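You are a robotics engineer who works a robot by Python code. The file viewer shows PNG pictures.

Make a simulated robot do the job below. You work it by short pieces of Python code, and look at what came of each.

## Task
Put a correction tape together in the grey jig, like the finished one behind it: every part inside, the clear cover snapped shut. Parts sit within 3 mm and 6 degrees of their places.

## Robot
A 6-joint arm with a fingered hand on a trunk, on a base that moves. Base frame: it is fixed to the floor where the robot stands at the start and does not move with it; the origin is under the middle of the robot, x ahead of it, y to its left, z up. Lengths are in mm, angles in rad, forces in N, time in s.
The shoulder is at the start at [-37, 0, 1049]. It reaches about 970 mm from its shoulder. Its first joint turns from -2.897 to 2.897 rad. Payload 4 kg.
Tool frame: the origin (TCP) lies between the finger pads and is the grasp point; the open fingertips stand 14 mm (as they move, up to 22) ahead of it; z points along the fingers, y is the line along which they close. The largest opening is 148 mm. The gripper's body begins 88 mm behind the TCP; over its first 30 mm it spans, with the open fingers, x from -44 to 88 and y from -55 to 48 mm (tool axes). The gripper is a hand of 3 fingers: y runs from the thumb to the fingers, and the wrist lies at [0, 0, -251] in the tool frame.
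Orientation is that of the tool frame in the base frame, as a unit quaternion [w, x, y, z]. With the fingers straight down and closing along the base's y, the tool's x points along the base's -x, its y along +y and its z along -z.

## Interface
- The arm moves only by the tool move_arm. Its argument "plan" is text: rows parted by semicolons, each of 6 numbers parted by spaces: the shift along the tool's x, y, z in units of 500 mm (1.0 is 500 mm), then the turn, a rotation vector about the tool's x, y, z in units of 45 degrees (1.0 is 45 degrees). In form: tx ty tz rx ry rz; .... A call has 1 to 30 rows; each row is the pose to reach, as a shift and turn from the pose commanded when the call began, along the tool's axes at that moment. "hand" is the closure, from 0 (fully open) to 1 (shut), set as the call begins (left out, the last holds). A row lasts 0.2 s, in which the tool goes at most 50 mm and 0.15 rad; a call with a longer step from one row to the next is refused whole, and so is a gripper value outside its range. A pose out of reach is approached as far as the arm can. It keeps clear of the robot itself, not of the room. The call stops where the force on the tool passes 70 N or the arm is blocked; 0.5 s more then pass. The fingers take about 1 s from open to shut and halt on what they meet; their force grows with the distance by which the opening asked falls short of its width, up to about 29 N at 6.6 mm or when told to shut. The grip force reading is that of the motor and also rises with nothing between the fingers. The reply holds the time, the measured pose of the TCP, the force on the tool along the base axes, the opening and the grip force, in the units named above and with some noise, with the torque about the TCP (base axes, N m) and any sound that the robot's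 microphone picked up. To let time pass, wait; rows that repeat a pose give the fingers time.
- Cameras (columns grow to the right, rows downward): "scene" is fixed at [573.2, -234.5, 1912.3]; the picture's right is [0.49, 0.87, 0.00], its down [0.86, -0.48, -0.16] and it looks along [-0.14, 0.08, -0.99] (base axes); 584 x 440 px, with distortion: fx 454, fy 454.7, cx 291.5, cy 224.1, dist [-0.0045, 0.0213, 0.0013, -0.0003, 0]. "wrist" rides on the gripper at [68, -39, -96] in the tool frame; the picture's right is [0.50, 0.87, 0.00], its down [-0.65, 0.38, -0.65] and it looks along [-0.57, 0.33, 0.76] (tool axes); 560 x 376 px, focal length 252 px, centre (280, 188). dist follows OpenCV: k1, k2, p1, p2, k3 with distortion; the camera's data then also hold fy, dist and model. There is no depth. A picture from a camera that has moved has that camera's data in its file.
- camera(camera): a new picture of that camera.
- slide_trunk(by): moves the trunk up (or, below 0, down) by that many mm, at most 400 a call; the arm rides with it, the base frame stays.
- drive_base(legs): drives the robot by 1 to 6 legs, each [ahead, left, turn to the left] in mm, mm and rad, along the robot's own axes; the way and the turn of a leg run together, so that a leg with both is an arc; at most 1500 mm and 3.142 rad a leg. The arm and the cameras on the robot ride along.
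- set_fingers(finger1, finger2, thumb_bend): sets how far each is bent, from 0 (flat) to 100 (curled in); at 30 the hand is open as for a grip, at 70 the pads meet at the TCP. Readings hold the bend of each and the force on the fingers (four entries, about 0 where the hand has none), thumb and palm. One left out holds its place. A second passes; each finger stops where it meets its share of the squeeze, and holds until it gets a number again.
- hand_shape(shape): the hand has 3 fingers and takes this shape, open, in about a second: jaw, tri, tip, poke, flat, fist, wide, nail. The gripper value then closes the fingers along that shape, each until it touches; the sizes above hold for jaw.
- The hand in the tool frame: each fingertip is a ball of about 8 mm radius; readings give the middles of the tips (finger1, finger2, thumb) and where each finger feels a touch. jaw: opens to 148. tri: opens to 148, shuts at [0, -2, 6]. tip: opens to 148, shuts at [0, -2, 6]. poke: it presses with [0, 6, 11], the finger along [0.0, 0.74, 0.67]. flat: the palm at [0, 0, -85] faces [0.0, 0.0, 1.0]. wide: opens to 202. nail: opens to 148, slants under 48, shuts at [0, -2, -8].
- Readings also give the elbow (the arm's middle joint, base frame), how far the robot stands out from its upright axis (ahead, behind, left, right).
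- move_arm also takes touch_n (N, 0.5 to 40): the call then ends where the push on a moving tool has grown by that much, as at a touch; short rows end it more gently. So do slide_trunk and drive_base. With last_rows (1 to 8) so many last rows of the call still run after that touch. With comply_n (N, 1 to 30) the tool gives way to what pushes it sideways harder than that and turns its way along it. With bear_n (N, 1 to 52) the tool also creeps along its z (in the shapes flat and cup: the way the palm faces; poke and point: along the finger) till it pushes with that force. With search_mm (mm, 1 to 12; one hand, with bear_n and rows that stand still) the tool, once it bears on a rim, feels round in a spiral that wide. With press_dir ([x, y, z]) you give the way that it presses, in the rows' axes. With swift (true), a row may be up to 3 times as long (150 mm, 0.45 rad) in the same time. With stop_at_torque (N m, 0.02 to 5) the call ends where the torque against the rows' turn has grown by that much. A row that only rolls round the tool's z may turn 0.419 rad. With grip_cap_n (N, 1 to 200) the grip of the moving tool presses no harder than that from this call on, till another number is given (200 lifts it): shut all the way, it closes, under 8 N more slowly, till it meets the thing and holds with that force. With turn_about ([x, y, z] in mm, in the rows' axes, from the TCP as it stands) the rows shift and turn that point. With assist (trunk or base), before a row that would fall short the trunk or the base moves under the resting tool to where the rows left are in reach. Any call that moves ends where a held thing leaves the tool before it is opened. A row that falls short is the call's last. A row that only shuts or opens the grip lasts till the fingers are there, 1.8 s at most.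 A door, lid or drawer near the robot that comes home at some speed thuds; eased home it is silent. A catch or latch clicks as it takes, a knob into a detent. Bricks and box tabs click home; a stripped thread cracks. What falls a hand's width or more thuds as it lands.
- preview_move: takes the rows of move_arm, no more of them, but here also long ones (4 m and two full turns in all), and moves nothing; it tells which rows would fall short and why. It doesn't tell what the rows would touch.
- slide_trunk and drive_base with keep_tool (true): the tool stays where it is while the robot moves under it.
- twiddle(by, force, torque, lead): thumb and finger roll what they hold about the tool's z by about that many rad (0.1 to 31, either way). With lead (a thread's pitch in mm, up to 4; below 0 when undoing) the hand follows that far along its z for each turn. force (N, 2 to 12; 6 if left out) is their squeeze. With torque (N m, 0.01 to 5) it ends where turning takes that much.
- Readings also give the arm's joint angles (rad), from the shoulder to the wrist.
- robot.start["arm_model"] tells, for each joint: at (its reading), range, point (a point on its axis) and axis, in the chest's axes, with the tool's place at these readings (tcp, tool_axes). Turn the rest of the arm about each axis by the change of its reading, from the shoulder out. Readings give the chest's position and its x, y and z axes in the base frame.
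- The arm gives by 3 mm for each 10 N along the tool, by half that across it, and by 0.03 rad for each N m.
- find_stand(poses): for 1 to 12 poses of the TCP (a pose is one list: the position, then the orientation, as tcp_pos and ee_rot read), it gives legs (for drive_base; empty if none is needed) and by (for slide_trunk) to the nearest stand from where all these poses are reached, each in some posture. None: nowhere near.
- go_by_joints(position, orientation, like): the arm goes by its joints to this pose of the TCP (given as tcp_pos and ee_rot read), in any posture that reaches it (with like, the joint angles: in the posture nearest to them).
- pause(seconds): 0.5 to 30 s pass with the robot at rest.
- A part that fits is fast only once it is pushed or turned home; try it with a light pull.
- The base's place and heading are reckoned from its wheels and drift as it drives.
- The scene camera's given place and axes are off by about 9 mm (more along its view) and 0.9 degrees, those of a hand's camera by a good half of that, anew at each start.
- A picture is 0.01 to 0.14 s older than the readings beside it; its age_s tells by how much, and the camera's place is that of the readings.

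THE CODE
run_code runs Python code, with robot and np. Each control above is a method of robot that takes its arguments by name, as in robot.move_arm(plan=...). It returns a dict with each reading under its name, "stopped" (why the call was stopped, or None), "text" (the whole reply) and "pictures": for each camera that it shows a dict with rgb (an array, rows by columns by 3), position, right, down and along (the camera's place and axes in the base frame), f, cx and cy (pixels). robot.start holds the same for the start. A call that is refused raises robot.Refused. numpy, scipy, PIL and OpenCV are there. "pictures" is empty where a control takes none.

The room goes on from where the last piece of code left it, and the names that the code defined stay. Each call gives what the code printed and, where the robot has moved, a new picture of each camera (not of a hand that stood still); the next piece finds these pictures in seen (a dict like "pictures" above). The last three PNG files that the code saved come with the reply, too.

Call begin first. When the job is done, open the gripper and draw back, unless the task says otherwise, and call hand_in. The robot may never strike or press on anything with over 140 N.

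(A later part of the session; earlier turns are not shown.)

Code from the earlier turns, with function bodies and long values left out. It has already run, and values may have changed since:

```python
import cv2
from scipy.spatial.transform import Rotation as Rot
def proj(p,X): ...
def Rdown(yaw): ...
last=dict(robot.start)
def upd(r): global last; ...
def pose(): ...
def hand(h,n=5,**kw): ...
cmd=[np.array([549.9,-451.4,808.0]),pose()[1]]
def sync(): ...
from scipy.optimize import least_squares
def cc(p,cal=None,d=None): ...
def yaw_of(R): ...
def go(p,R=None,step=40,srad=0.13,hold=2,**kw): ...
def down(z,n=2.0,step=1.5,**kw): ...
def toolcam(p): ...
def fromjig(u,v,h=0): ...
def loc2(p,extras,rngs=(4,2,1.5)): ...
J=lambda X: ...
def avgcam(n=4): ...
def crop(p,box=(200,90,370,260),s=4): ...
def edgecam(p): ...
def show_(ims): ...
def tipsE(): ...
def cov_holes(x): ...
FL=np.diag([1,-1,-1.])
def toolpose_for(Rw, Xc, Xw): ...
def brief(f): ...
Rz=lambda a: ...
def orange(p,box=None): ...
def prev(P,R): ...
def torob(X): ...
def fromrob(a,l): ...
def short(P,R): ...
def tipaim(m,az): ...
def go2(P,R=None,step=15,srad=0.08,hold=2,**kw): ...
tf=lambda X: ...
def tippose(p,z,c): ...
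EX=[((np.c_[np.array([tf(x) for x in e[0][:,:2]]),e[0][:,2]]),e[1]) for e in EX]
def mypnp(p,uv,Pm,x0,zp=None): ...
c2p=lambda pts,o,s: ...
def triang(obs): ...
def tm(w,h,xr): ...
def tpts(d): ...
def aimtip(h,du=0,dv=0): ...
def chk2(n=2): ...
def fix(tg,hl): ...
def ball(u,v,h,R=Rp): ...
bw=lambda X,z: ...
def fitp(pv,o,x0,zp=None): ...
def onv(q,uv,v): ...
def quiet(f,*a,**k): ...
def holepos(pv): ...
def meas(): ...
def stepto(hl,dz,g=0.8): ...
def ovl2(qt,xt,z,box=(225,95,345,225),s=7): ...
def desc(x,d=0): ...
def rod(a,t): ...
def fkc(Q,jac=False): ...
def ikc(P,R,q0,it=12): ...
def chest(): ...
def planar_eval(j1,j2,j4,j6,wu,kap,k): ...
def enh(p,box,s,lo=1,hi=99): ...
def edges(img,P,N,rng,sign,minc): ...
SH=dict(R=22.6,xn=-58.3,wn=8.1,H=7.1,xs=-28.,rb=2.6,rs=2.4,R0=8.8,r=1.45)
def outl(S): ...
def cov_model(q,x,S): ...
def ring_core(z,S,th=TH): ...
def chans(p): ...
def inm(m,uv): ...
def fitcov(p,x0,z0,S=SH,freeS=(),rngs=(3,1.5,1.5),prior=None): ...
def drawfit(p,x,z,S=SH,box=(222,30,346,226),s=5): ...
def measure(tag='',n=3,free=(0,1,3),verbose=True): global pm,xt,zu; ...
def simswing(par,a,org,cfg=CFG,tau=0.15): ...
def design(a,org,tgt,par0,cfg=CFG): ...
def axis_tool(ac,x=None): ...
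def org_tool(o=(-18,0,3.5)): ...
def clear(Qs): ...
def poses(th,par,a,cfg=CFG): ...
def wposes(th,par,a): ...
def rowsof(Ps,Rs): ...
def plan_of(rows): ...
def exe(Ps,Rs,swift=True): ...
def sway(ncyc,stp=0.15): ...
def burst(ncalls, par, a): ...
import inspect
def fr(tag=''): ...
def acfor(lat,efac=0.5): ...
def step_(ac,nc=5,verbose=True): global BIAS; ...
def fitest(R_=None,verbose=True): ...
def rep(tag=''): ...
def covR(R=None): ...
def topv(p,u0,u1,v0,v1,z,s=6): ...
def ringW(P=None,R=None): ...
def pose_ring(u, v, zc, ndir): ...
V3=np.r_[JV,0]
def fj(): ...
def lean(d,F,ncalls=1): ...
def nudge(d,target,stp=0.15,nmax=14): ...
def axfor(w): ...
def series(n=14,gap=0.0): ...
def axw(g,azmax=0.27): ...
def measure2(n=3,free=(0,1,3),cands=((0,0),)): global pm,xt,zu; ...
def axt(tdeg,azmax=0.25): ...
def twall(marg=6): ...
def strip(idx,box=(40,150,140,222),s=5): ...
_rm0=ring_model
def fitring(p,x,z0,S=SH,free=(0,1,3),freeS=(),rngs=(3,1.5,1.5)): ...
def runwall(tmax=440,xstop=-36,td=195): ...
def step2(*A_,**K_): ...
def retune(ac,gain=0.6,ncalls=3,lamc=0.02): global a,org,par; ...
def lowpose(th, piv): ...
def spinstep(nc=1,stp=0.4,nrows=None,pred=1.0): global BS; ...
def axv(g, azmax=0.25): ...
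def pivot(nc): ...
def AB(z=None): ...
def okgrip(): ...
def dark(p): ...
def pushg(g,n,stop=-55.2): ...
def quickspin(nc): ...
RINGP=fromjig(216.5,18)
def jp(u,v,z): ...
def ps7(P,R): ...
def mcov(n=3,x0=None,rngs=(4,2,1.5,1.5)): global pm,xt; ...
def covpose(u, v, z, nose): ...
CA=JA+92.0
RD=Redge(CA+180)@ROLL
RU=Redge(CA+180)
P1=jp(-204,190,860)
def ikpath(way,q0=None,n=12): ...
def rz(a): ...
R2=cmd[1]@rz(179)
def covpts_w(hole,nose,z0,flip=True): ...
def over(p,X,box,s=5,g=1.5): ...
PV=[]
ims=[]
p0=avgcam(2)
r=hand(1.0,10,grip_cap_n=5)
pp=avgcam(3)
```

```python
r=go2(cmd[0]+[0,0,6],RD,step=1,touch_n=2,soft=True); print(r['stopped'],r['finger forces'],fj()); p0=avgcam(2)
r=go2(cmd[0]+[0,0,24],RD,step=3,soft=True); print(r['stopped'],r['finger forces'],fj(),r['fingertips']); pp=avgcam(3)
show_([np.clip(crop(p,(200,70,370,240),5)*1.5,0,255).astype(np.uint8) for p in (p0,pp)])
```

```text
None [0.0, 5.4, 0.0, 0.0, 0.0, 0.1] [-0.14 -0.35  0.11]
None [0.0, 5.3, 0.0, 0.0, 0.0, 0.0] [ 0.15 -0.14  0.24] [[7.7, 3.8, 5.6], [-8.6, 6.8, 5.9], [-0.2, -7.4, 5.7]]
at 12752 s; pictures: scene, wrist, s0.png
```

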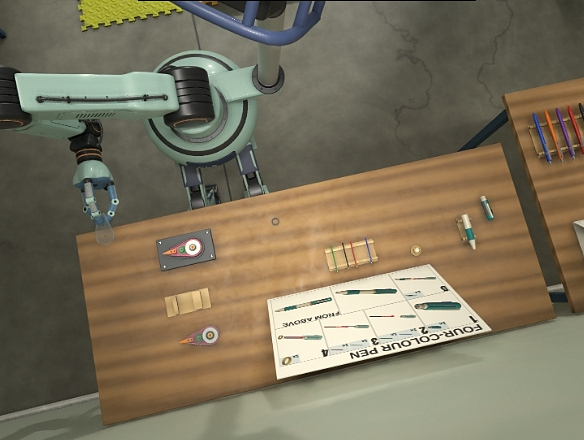

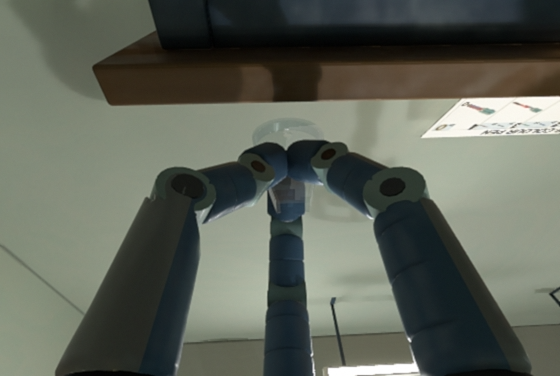

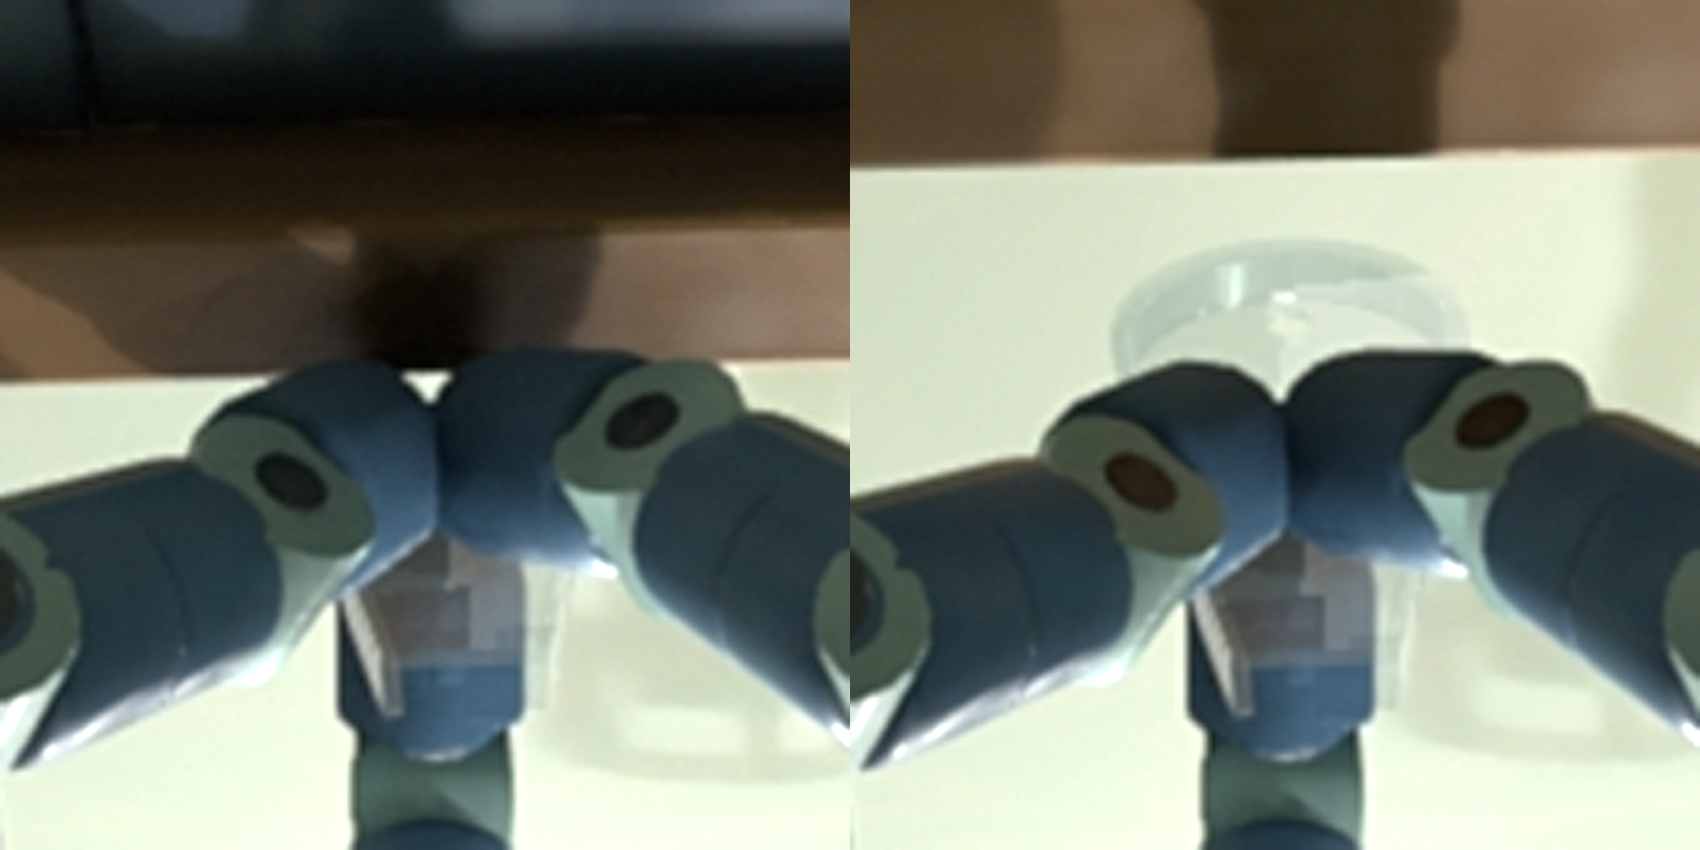

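```python
upd(robot.pause(seconds=0.5)); sync()
go2(jp(-210,110,838),RD,step=8); go2(jp(-210,62,838),RD,step=8); print(last['joint angles'],last['finger forces'])
go2(cmd[0],RU@rz(90),srad=0.1,hold=0); go2(cmd[0],RU,srad=0.1); print(last['joint angles'],last['finger forces'],last['fingertips'])
pp=avgcam(3); show_([np.clip(crop(pp,(200,70,370,240),6)*1.5,0,255).astype(np.uint8)])
```

```text
[1.482, 0.661, 0.0, 2.485, 1.625, 1.799, 2.08] [0.0, 5.3, 0.0, 0.1, 0.0, 0.0]
[1.48, 0.66, 0.0, 2.484, 1.627, 1.796, -1.058] [0.0, 5.3, 0.0, 0.1, 0.0, 0.0] [[7.7, 3.8, 5.6], [-8.6, 6.8, 5.9], [-0.2, -7.4, 5.7]]
at 12764 s; pictures: scene, wrist, s1.png
```

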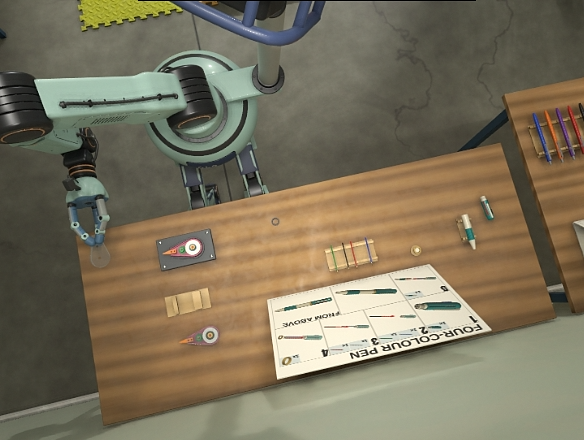

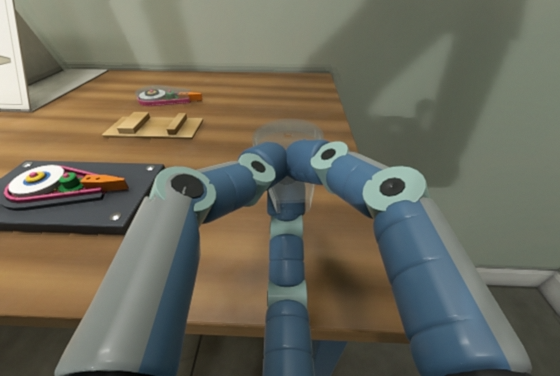

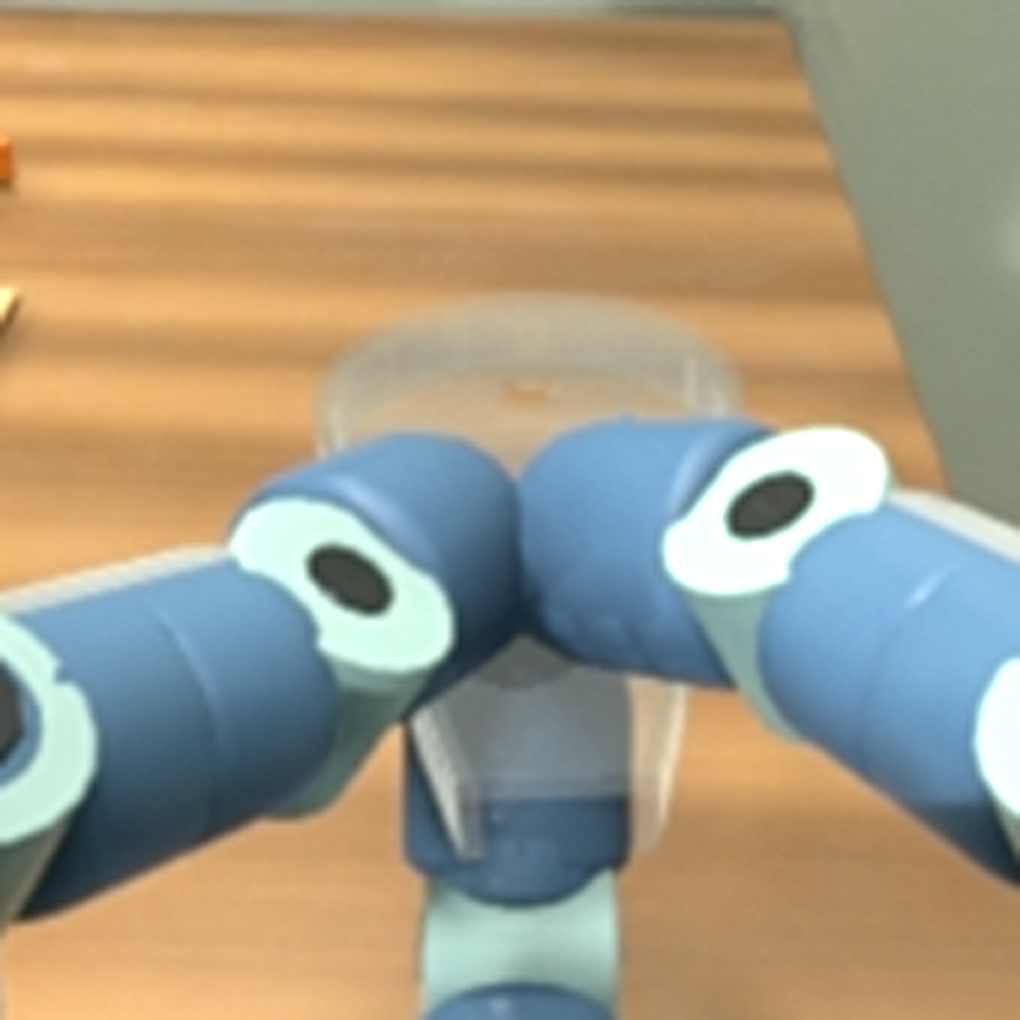

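```python
qe_=edgecam(pp)   # frame: x ahead along the fingers, z up (camera up)
def covE(v):
    # v: hole x,y, top-face z, yaw, pitch, roll
    return lambda X:(np.c_[X[:,0],X[:,1],-X[:,2]]@(Rot.from_euler('zyx',v[3:6])).as_matrix().T)+v[:3]
P_,N_=outl(SH); 
obs=[((-57.3,7.7,0),(428,795)),((-57.3,-7.7,0),(668,788)),((-57.3,7.7,7.1),(455,858)),((-57.3,-7.7,7.1),(662,850)),((0,0,0),(528,389)),((22.6,0,0),(530,292))]
obs=[((-57.3,5.9,0),(478,778)),((-57.3,-5.9,0),(636,773)),((-57.3,5.9,7.1),(480,857)),((-57.3,-5.9,7.1),(636,852)),((0,0,0),(528,389)),((22.6,0,0),(530,292))]
X_=np.array([o[0] for o in obs],float); U_=np.array([o[1] for o in obs])/6+[200,70]-.5
s=least_squares(lambda v:np.r_[(proj(qe_,covE(v)(X_))-U_).ravel(),(v[0]-42.6)/2,(v[2]+1.5)/2],[42.6,0,-1.5,0,0,0]); print(s.x[:3].round(1),np.degrees(s.x[3:]).round(1),s.fun.round(1))
Xo=np.vstack([np.c_[P_,np.full(len(P_),h)] for h in (0,7.1)]); show_([over(qe_,covE(s.x)(Xo),(220,100,350,230),7)]); print(covE(s.x)(np.array([[22.6,0,7.1],[-25,16,7.1],[-25,-16,7.1]])).round(1),tipsE().round(1))
```

```text
[42.3 -2.5  0.2] [-0.1  0.1 -2.9] [-0.4  0.9  0.3  0.8 -0.  -1.  -0.1 -1.   0.8  0.4 -0.6  0.1 -0.1  0.9]
[[ 64.9  -2.9  -6.9]
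 [ 17.3  13.1  -7.6]
 [ 17.3 -18.8  -6. ]] [[  5.6  -7.1   4.8]
 [  5.9  -1.6 -10.8]
 [  5.7   6.5   3.5]]
at 12764 s; pictures: s2.png
```

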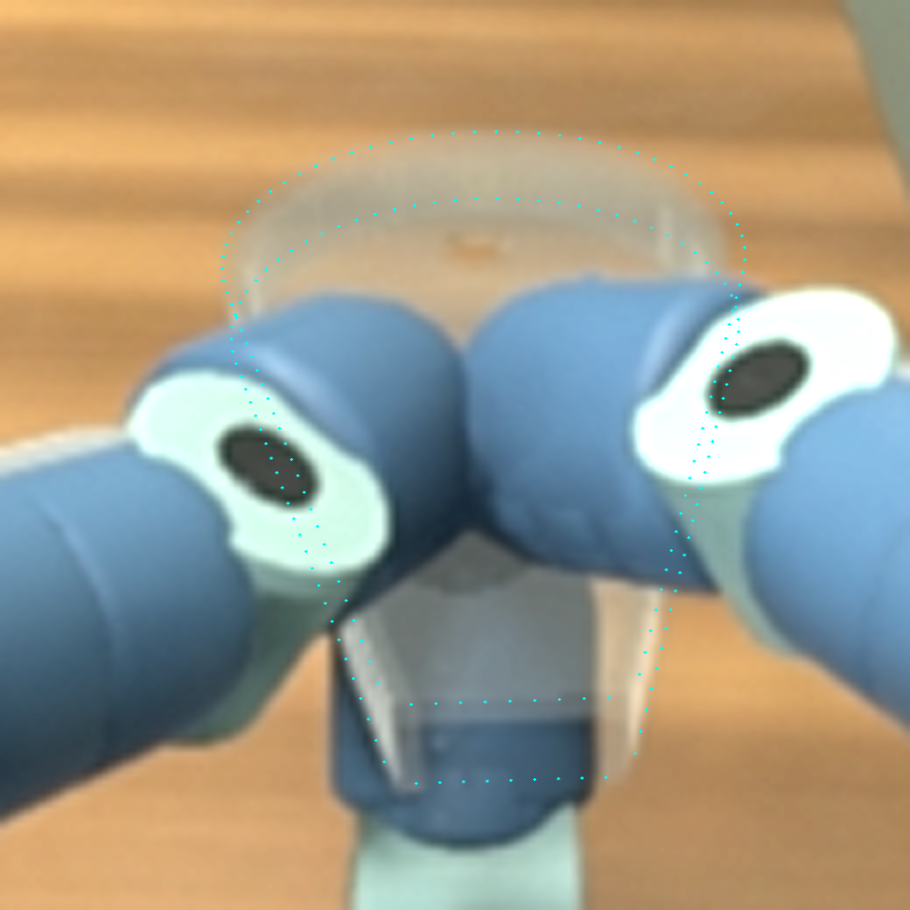

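```python
RU2=Rot.from_rotvec(RU[:,2]*np.radians(2.9)).as_matrix()@RU
go2(jp(-208,128,838),RU,step=8); go2(jp(-208,128,785),RU2,step=8); upd(robot.pause(seconds=0.5)); sync(); go2(jp(-208,126,771),RU2,step=2,touch_n=1.0,soft=True); print(last['stopped'],J(pose()[0]))
r=go2(jp(-208,113,771),RU2,step=0.6,touch_n=1.2,soft=True,hold=0); print(r['stopped'],J(pose()[0]),r['finger forces'])
upd(robot.pause(seconds=0.5)); sync(); go2(cmd[0]+1.8*V3,step=0.6); print(J(pose()[0]),fj(),last['finger forces'])
r=down(763,0.8,0.4); upd(robot.pause(seconds=0.6)); print(J(pose()[0]),fj(),last['finger forces']); pp=avgcam(3); show_([np.clip(crop(pp,(200,70,370,240),6)*1.3,0,255).astype(np.uint8)])
```

```text
None [-206.4  127.1  770.9]
stopped in row 19: the force on the tool changed by as much as was asked; the commanded pose now lies on the row's line, as far along as the tool got [-207.2  115.4  770.2] [0.0, 5.3, 0.0, 0.0, 0.0, 0.0]
[-206.3  118.1  770.7] [-0.33 -0.11 -0.11] [0.1, 5.8, 0.0, 0.0, 0.0, 0.0]
down: [158.1, -548.7, 770.4] [-0.2, 0.1, 0.8] stopped in row 3: the force on the tool changed by as much as was asked; the commanded pose now lies on the row's line, as far along as the tool got
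[-206.2  118.2  770.4] [0.31 0.05 0.54] [0.0, 5.3, 0.0, 0.0, 0.1, 0.1]
at 12780 s; pictures: scene, wrist, s3.png
```

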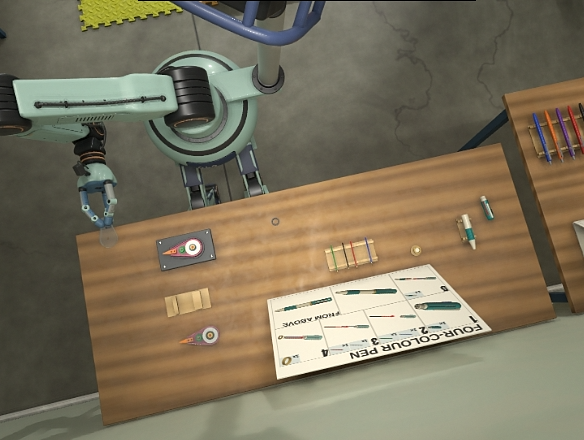

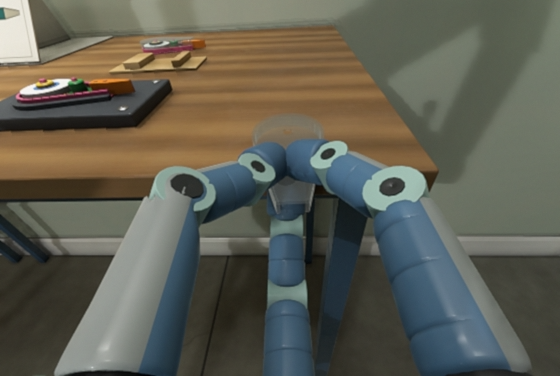

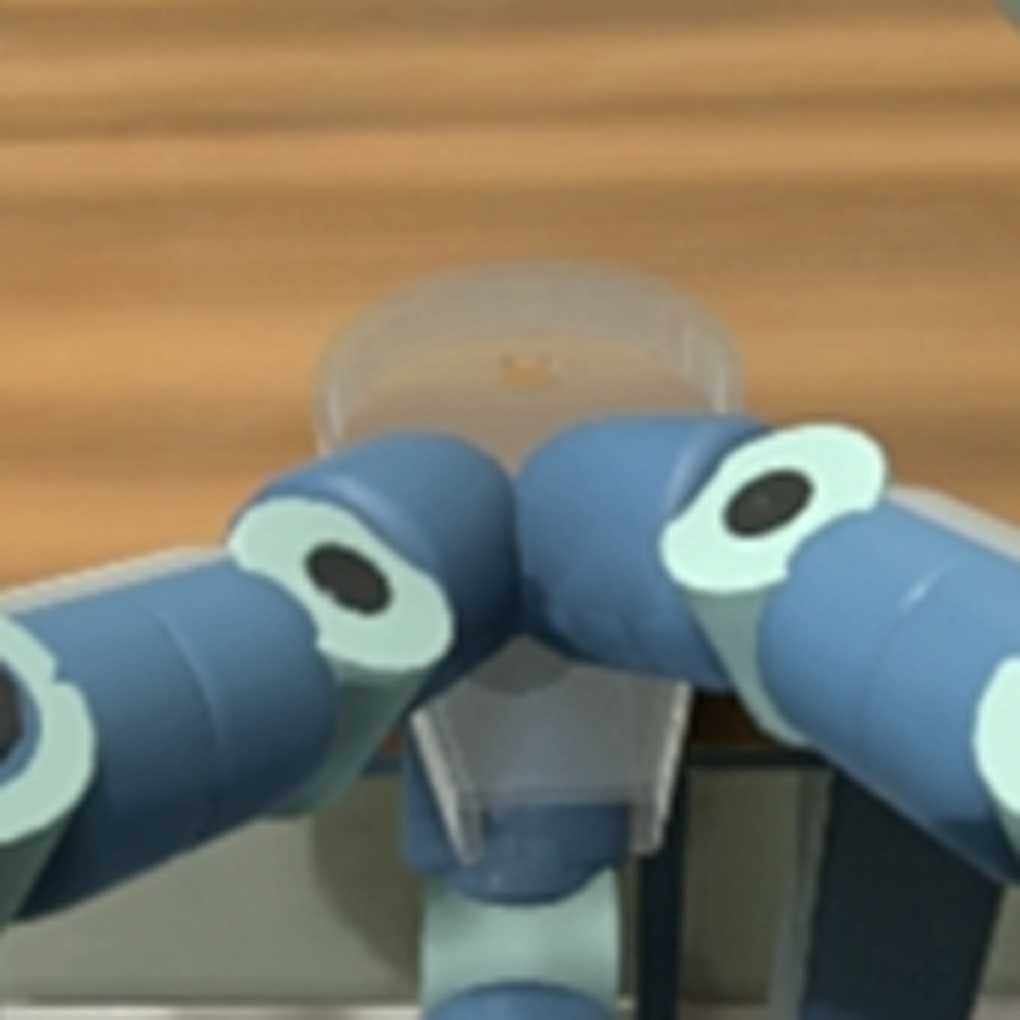

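```python
r=hand(0.92,6); print(r['fingertips'],r['finger forces'],fj()); p0=avgcam(2)
r=hand(0.78,6); print(r['fingertips'],r['finger forces'],fj()); p1=avgcam(2)
show_([np.clip(crop(p,(200,70,370,240),5)*1.3,0,255).astype(np.uint8) for p in (p0,p1)])
```

```text
[[11.7, 6.6, 6.1], [-11.8, 6.5, 5.9], [0.1, -14.4, 6.5]] [0.1, 0.0, 0.1, 0.0, 0.1, 0.0] [-0.01  0.03  0.15]
[[21.0, 11.3, 6.6], [-21.2, 12.1, 5.5], [0.8, -23.9, 5.7]] [0.0, 0.0, 0.0, 0.0, 0.0, 0.1] [0.18 0.1  0.06]
at 12784 s; pictures: scene, wrist, s4.png
```

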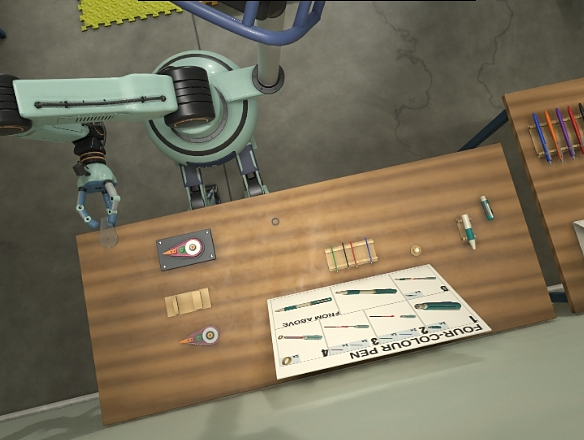

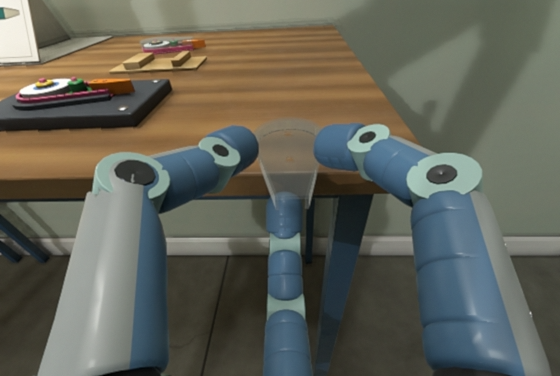

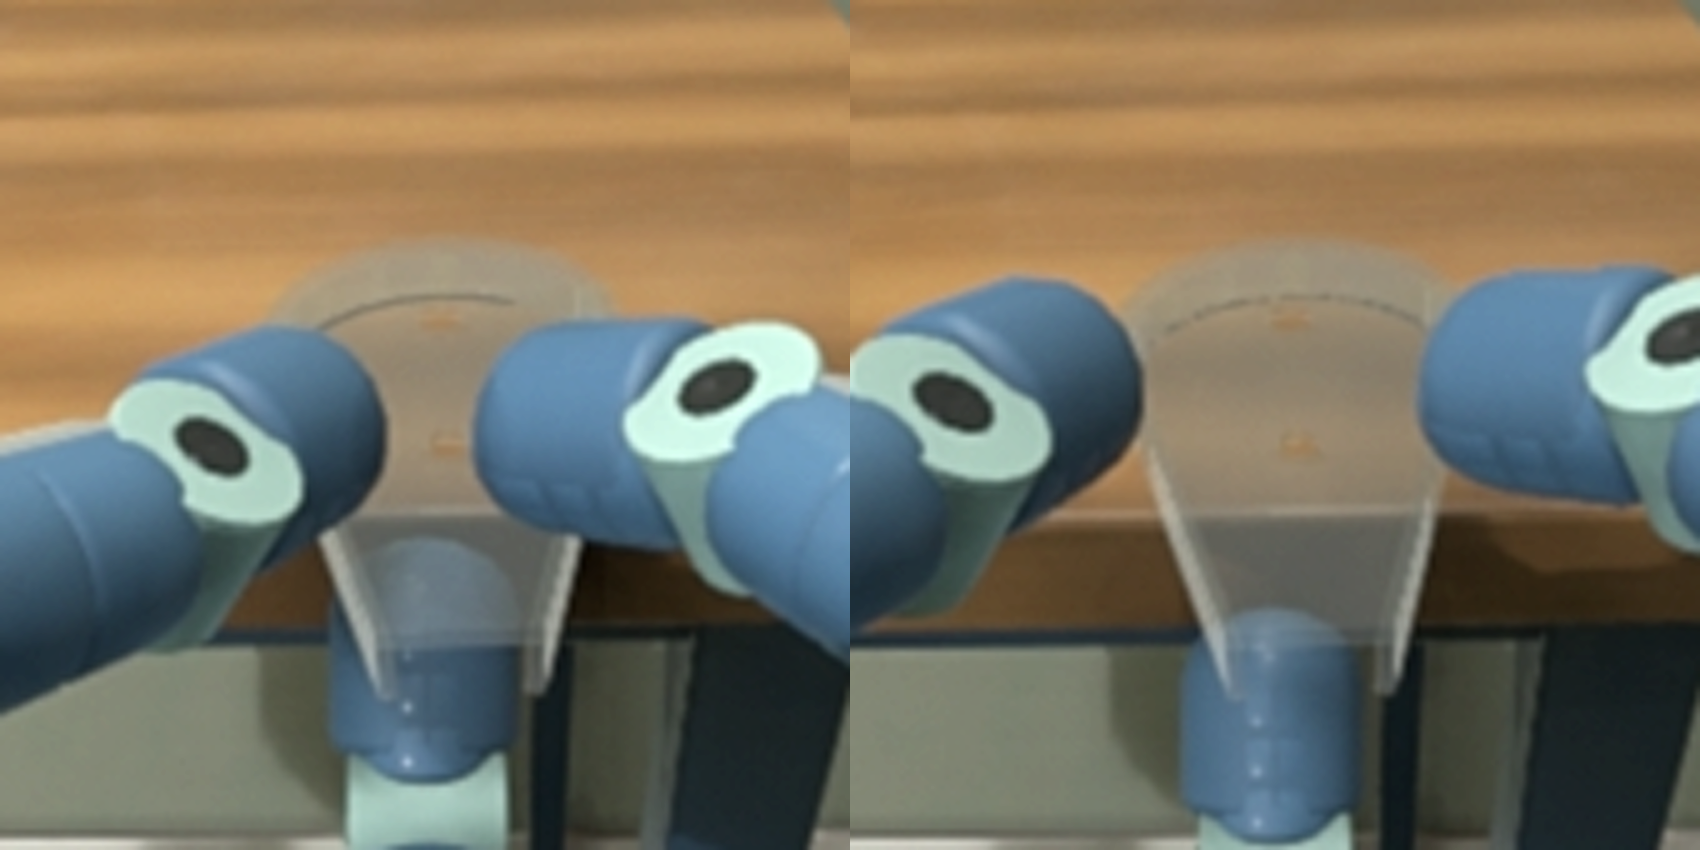

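```python
upd(robot.pause(seconds=0.5)); sync(); go2(cmd[0]-35*RU[:,2],step=3); go2(cmd[0]-35*RU[:,2],step=8); go2(P1,RU,step=15); go2(P1,R2,srad=0.08); print(last['joint angles'])
upd(robot.hand_shape(shape='nail')); hand(0.7,6); sync()
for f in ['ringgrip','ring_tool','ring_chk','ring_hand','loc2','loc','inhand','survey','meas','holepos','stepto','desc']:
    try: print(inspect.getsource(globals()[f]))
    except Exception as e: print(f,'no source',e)
print(EX)
```

```text
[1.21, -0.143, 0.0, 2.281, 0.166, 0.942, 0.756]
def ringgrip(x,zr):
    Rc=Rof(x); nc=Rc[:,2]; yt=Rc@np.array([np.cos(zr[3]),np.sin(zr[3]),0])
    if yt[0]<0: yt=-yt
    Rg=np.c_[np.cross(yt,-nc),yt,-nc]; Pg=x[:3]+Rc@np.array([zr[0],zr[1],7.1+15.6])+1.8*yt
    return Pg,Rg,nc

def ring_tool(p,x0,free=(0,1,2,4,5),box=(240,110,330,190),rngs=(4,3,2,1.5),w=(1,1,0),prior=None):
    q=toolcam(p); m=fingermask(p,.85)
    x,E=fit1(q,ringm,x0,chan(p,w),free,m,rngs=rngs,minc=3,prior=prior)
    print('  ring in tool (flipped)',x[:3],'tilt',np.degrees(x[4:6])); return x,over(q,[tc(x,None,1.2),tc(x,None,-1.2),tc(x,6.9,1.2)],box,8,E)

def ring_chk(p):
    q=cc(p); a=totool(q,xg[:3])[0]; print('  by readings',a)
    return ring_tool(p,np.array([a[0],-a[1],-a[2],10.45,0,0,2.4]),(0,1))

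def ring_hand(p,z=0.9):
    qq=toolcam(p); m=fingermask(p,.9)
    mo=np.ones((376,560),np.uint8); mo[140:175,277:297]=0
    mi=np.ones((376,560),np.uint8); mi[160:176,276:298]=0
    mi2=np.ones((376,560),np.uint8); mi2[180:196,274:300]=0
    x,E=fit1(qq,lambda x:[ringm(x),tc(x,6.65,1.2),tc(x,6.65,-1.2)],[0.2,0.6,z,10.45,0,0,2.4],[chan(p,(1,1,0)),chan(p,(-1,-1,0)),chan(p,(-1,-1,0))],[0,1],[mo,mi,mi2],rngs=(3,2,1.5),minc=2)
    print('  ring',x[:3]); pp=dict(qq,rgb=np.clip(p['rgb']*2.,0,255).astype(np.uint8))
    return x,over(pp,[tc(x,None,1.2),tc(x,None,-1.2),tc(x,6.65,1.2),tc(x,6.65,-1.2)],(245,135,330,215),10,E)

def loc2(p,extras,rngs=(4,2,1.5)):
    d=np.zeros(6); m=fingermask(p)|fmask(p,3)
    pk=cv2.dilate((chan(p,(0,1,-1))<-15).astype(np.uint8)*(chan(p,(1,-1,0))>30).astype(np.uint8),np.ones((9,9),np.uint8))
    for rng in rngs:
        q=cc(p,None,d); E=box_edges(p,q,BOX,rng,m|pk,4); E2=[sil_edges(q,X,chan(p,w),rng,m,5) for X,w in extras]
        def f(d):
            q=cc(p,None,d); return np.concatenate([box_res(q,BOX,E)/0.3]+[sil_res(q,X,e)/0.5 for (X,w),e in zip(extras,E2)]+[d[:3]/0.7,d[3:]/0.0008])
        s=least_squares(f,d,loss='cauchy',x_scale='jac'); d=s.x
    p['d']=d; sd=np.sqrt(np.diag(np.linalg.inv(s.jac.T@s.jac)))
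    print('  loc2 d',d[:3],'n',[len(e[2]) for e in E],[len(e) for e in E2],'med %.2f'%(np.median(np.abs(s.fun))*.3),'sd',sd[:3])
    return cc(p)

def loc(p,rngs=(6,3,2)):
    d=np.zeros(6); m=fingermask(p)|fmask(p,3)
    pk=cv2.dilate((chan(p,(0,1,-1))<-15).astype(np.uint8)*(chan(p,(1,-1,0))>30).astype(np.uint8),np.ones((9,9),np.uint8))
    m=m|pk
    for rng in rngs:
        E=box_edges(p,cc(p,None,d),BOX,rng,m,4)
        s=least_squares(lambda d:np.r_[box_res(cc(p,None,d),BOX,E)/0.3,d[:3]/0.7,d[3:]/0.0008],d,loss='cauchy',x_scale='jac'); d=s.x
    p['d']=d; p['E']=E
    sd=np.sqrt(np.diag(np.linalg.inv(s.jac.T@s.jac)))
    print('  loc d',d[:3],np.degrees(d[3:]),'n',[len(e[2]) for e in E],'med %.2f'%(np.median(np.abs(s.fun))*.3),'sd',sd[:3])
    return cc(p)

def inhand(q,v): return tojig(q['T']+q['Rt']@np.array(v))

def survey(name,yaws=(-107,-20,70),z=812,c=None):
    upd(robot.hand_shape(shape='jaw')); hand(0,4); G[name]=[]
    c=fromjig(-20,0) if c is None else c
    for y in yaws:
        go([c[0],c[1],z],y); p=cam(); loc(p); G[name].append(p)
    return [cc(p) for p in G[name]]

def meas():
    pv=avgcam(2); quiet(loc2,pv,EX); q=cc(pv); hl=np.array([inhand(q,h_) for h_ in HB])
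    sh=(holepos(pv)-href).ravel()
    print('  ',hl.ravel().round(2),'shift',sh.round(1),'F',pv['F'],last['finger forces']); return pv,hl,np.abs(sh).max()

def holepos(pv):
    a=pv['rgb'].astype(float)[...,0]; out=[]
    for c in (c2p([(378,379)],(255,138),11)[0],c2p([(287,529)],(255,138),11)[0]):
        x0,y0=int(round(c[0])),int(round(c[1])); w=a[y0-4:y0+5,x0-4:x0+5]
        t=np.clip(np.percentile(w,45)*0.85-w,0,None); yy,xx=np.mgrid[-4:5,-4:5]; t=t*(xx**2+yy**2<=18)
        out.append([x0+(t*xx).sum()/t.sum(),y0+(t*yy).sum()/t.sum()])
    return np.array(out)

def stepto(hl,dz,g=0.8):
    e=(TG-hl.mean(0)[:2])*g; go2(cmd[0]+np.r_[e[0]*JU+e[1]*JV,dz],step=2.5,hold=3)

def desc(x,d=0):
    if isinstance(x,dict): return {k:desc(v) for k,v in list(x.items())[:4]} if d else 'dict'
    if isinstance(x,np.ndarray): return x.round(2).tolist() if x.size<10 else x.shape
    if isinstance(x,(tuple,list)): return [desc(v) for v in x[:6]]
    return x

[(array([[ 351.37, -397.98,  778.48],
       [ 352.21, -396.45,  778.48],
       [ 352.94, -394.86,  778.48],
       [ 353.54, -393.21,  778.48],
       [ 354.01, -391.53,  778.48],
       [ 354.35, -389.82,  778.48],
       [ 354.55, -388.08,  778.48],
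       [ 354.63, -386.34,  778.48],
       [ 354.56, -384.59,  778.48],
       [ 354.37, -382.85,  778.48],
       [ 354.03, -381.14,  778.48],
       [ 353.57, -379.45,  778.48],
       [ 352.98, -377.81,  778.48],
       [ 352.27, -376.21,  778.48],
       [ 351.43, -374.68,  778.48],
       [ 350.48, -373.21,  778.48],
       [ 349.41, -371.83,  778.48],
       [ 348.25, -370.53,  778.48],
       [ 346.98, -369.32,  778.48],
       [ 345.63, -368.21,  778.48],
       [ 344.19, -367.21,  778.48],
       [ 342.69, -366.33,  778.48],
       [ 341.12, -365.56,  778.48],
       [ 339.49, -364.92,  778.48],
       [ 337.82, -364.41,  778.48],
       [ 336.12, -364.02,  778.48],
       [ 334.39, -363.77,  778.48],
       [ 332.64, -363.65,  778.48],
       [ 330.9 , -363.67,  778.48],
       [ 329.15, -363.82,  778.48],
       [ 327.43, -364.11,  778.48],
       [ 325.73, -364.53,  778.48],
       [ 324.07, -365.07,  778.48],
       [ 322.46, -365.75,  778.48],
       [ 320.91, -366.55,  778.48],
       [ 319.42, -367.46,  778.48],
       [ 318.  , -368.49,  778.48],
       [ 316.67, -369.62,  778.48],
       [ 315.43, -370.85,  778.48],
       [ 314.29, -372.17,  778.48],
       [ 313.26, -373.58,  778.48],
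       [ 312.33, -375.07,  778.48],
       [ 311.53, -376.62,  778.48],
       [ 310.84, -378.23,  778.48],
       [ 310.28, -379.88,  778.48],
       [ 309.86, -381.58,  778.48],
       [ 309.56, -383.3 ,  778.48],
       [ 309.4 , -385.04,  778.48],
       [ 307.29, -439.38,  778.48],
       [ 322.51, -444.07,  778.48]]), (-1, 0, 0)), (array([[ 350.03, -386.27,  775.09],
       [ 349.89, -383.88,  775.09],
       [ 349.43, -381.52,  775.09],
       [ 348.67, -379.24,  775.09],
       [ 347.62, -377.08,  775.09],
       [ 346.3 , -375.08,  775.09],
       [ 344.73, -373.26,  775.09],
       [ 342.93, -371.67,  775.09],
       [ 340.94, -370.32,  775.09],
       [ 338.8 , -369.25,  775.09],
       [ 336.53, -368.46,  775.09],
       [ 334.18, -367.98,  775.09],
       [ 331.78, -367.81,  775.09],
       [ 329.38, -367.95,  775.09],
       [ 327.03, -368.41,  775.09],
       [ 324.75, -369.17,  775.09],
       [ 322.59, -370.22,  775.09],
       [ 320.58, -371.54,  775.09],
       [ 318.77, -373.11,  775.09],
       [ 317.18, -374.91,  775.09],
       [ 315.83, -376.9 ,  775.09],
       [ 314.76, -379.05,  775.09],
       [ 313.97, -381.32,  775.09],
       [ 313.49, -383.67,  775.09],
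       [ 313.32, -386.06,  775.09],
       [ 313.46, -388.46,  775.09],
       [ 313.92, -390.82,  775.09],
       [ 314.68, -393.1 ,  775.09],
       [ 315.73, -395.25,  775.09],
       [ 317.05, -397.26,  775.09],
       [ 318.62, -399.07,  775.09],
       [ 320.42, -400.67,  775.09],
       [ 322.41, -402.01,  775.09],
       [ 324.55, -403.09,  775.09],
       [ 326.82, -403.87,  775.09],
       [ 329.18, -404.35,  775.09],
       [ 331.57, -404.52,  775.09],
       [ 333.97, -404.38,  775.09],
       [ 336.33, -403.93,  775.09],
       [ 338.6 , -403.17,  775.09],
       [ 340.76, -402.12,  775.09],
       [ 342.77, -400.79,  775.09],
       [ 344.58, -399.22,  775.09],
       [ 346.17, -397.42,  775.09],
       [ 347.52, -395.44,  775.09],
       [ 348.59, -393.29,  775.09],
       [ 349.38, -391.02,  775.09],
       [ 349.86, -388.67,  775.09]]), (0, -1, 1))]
at 12800 s; pictures: scene, wrist
```

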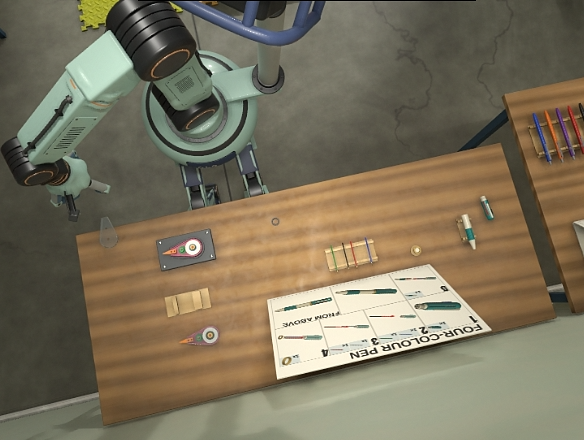

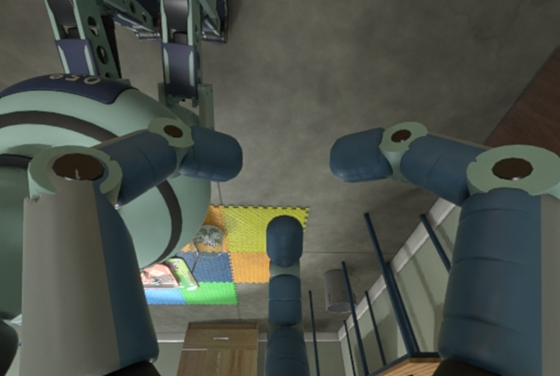

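```python
print(yaw_of(cmd[1])); hand(0.0,6); sync()
go2(jp(-100,40,880),step=20); c=fromjig(-10,0); SV=[]
for y in (-107,-20,70):
    go([c[0],c[1],835],y); go([c[0],c[1],815],y,step=10); p=avgcam(3); loc2(p,EX,rngs=(8,4,2,1.5)); SV.append(p); print(last['joint angles'])
show_([topv(cc(p),-85,35,-35,35,781,s=5) for p in SV])
```

```text
-134.36162711680367
  loc2 d [ 0.11 -0.13 -0.04] n [61, 45, 77, 34] [154, 5] med 0.08 sd [0.17 0.12 0.14]
[0.297, -0.138, 0.0, 2.29, 0.093, 0.771, 1.215]
  loc2 d [ 0.11  0.14 -0.48] n [29, 67, 37, 63] [151, 30] med 0.07 sd [0.2  0.14 0.13]
[0.3, -0.141, 0.0, 2.295, 0.091, 0.77, -0.302]
  loc2 d [1.86 0.32 0.79] n [66, 42, 71, 35] [163, 28] med 0.10 sd [0.17 0.16 0.12]
[0.3, -0.141, 0.0, 2.297, 0.098, 0.771, -1.876]
at 12817 s; pictures: scene, wrist, s5.png
```

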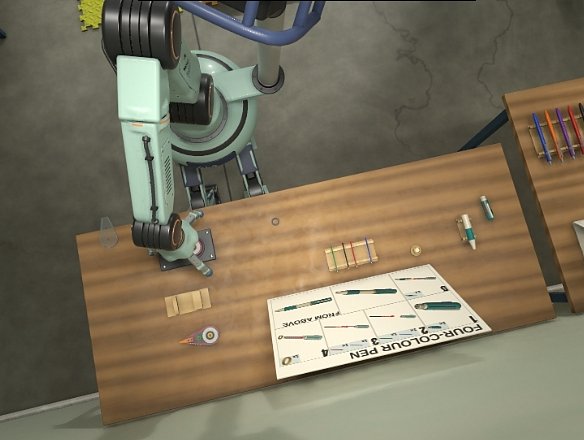

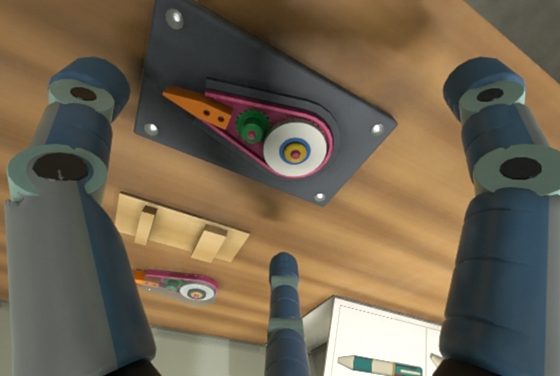

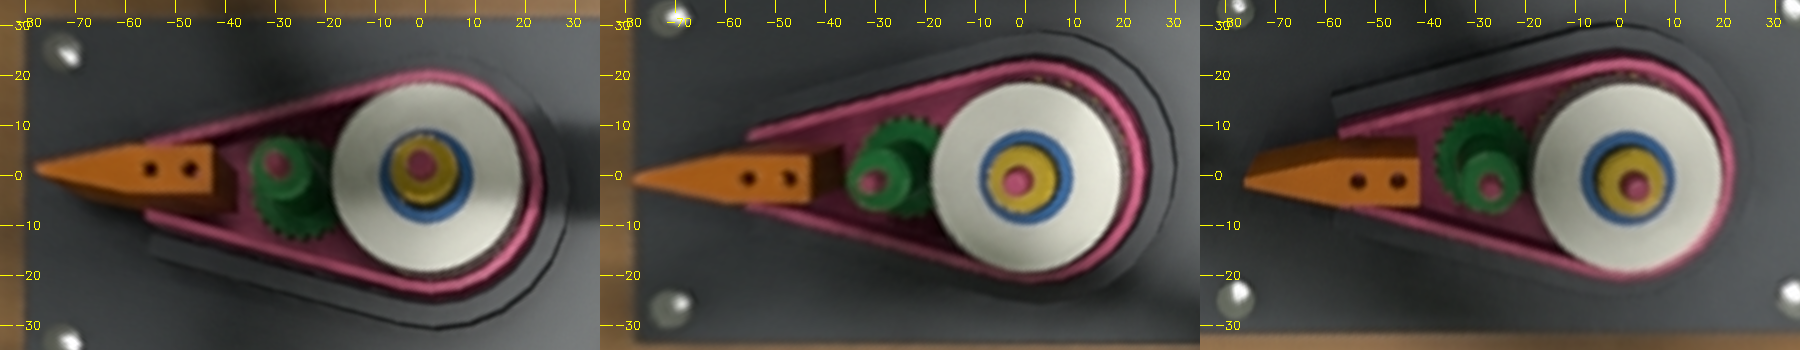

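```python
go([c[0],c[1],850],70,step=12); go([c[0],c[1],850],-20); hand(0.76,8); print(last['fingertips'],last['gripper_width'])
go2([RINGP[0],RINGP[1],850],step=25); upd(robot.pause(seconds=0.5)); sync(); go2([RINGP[0],RINGP[1],800],Rdown(-20),step=10); 
def fitflat(p,x0,free=(0,1),rngs=(6,3,2,1.5),mask=True,Sx=None):
    # flat ring in the flipped tool frame: x0=(x,y,z,tilt_x,tilt_y)
    q=toolcam(p); ch,L,fm=chans(p); x=np.array(x0,float); free=list(free); z=np.array([0,0,0,0,np.pi/2]); S=SH if Sx is None else Sx
    X6=lambda x:np.r_[x[:3],0,x[3],x[4]]
    for rg in rngs:
        uv,n=_rm0(q,X6(x),z,S); E,ok=edges(L,uv,n,rg,1,0.06)
        if mask: ok&=~inm(fm,uv)
        def f(v):
            x2=x.copy(); x2[free]=v; return (((_rm0(q,X6(x2),z,S)[0]-E)*n).sum(1)/0.2)[ok]
        s=least_squares(f,x[free],loss='soft_l1'); x[free]=s.x
    uv=_rm0(q,X6(x),z,S)[0]; c_=uv.mean(0).round().astype(int); box=(c_[0]-40,c_[1]-40,c_[0]+40,c_[1]+40); im=np.clip(crop(p,box,9)*1.5,0,255).astype(np.uint8)
    for k,U in enumerate((uv-box[:2]+.5)*9): cv2.circle(im,(int(U[0]*16),int(U[1]*16)),24,(255,255,0) if ok[k] else (255,0,0),-1,cv2.LINE_AA,4)
    print('  ring in tool',x[:3].round(2),np.degrees(x[3:]).round(1),int(ok.sum()),round(float(np.sqrt(np.mean((s.fun*.2)**2))),2)); return x,im
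def w2f(p,X): q=cc(p); return FL@(q['Rt'].T@(np.array(X)-q['T']))
def f2w(p,x): q=cc(p); return q['T']+q['Rt']@(FL@np.array(x[:3]))
SH.update(Ro=10.35,Ri=6.8,h=2.5)
pp=avgcam(3); x,im=fitflat(pp,np.r_[w2f(pp,[RINGP[0],RINGP[1],761.55]),0,0],free=(0,1),rngs=(8,5,3,2,1.5)); x2,im2=fitflat(pp,x,free=(0,1,2)); print(J(f2w(pp,x)),J(f2w(pp,x2))); show_([im,im2])
```

```text
[[22.3, 12.6, -8.0], [-21.4, 13.2, -7.8], [0.4, -25.3, -8.3]] 35.3
  ring in tool [  0.04   5.18 -37.79] [0. 0.] 96 0.27
  ring in tool [ -0.59   4.8  -39.16] [0. 0.] 96 0.24
[217.7  21.  761.6] [217.1  20.6 760.2]
at 12830 s; pictures: scene, wrist, s6.png
```

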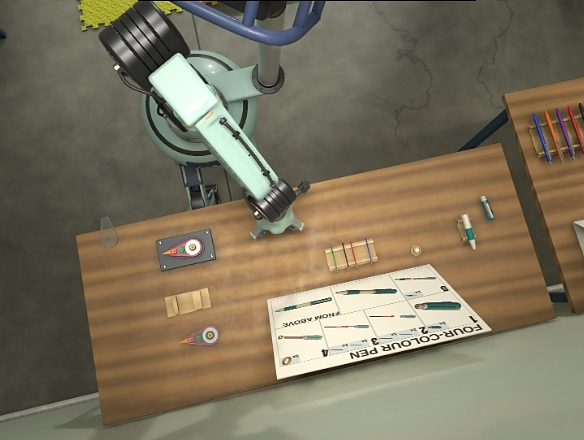

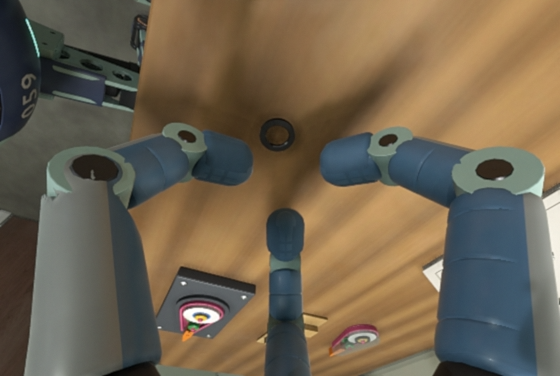

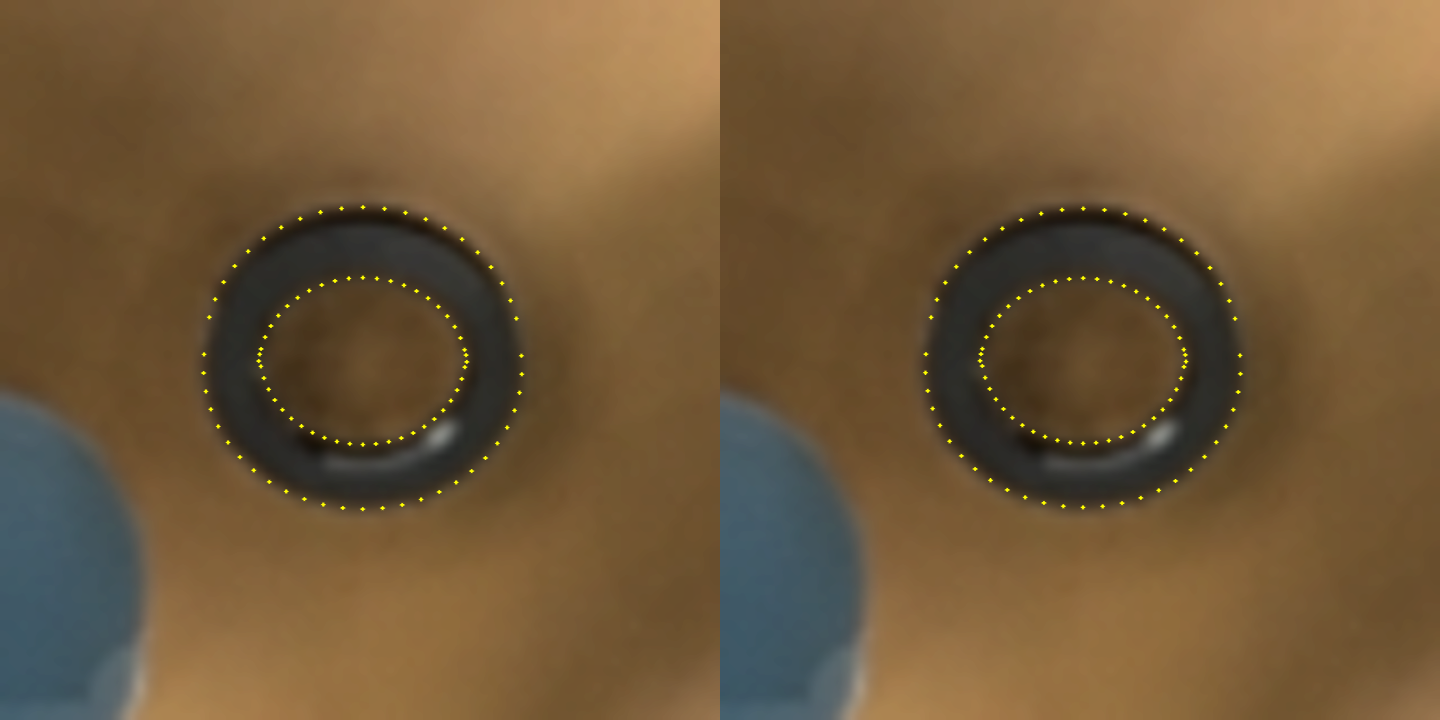

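```python
RW=f2w(pp,x); hand(0.80,6); print(last['fingertips'])
def tool_to(Xw,xf,z,R=None,step=6):
    # move so that the flipped-tool point xf lies over Xw, using the measured pose
    R=cmd[1] if R is None else R; upd(robot.pause(seconds=0.5)); sync(); d=np.array(Xw)-(cmd[0]+R@FL@np.array(xf,float)); d[2]=z-cmd[0][2]; return go2(cmd[0]+d,R,step=step)
tool_to(RW,(0.3,0.2,0),768,Rdown(-20))
for i in range(2):
    pp=avgcam(2); x,im=fitflat(pp,np.r_[w2f(pp,RW),0,0],free=(0,1),rngs=(4,3,2,1.5)); RW=f2w(pp,x); RW[2]=761.55; print(J(RW),J(pose()[0]))
    e=cmd[1]@FL@np.r_[x[0]-0.3,x[1]-0.2,0]
    if np.linalg.norm(e)<0.4: break
    go2(cmd[0]+e+[0,0,-2 if i==0 else 0],step=1)
show_([im])
```

```text
[[20.8, 10.9, -8.2], [-20.4, 11.0, -8.3], [0.1, -22.6, -8.4]]
  ring in tool [-0.71  1.19 -8.03] [0. 0.] 95 0.41
[217.9  20.9 761.6] [218.8  19.7 769.7]
  ring in tool [ 1.25  0.12 -5.6 ] [0. 0.] 95 0.53
[216.8  21.3 761.6] [215.7  20.8 767.2]
at 12837 s; pictures: scene, wrist, s0.png
```

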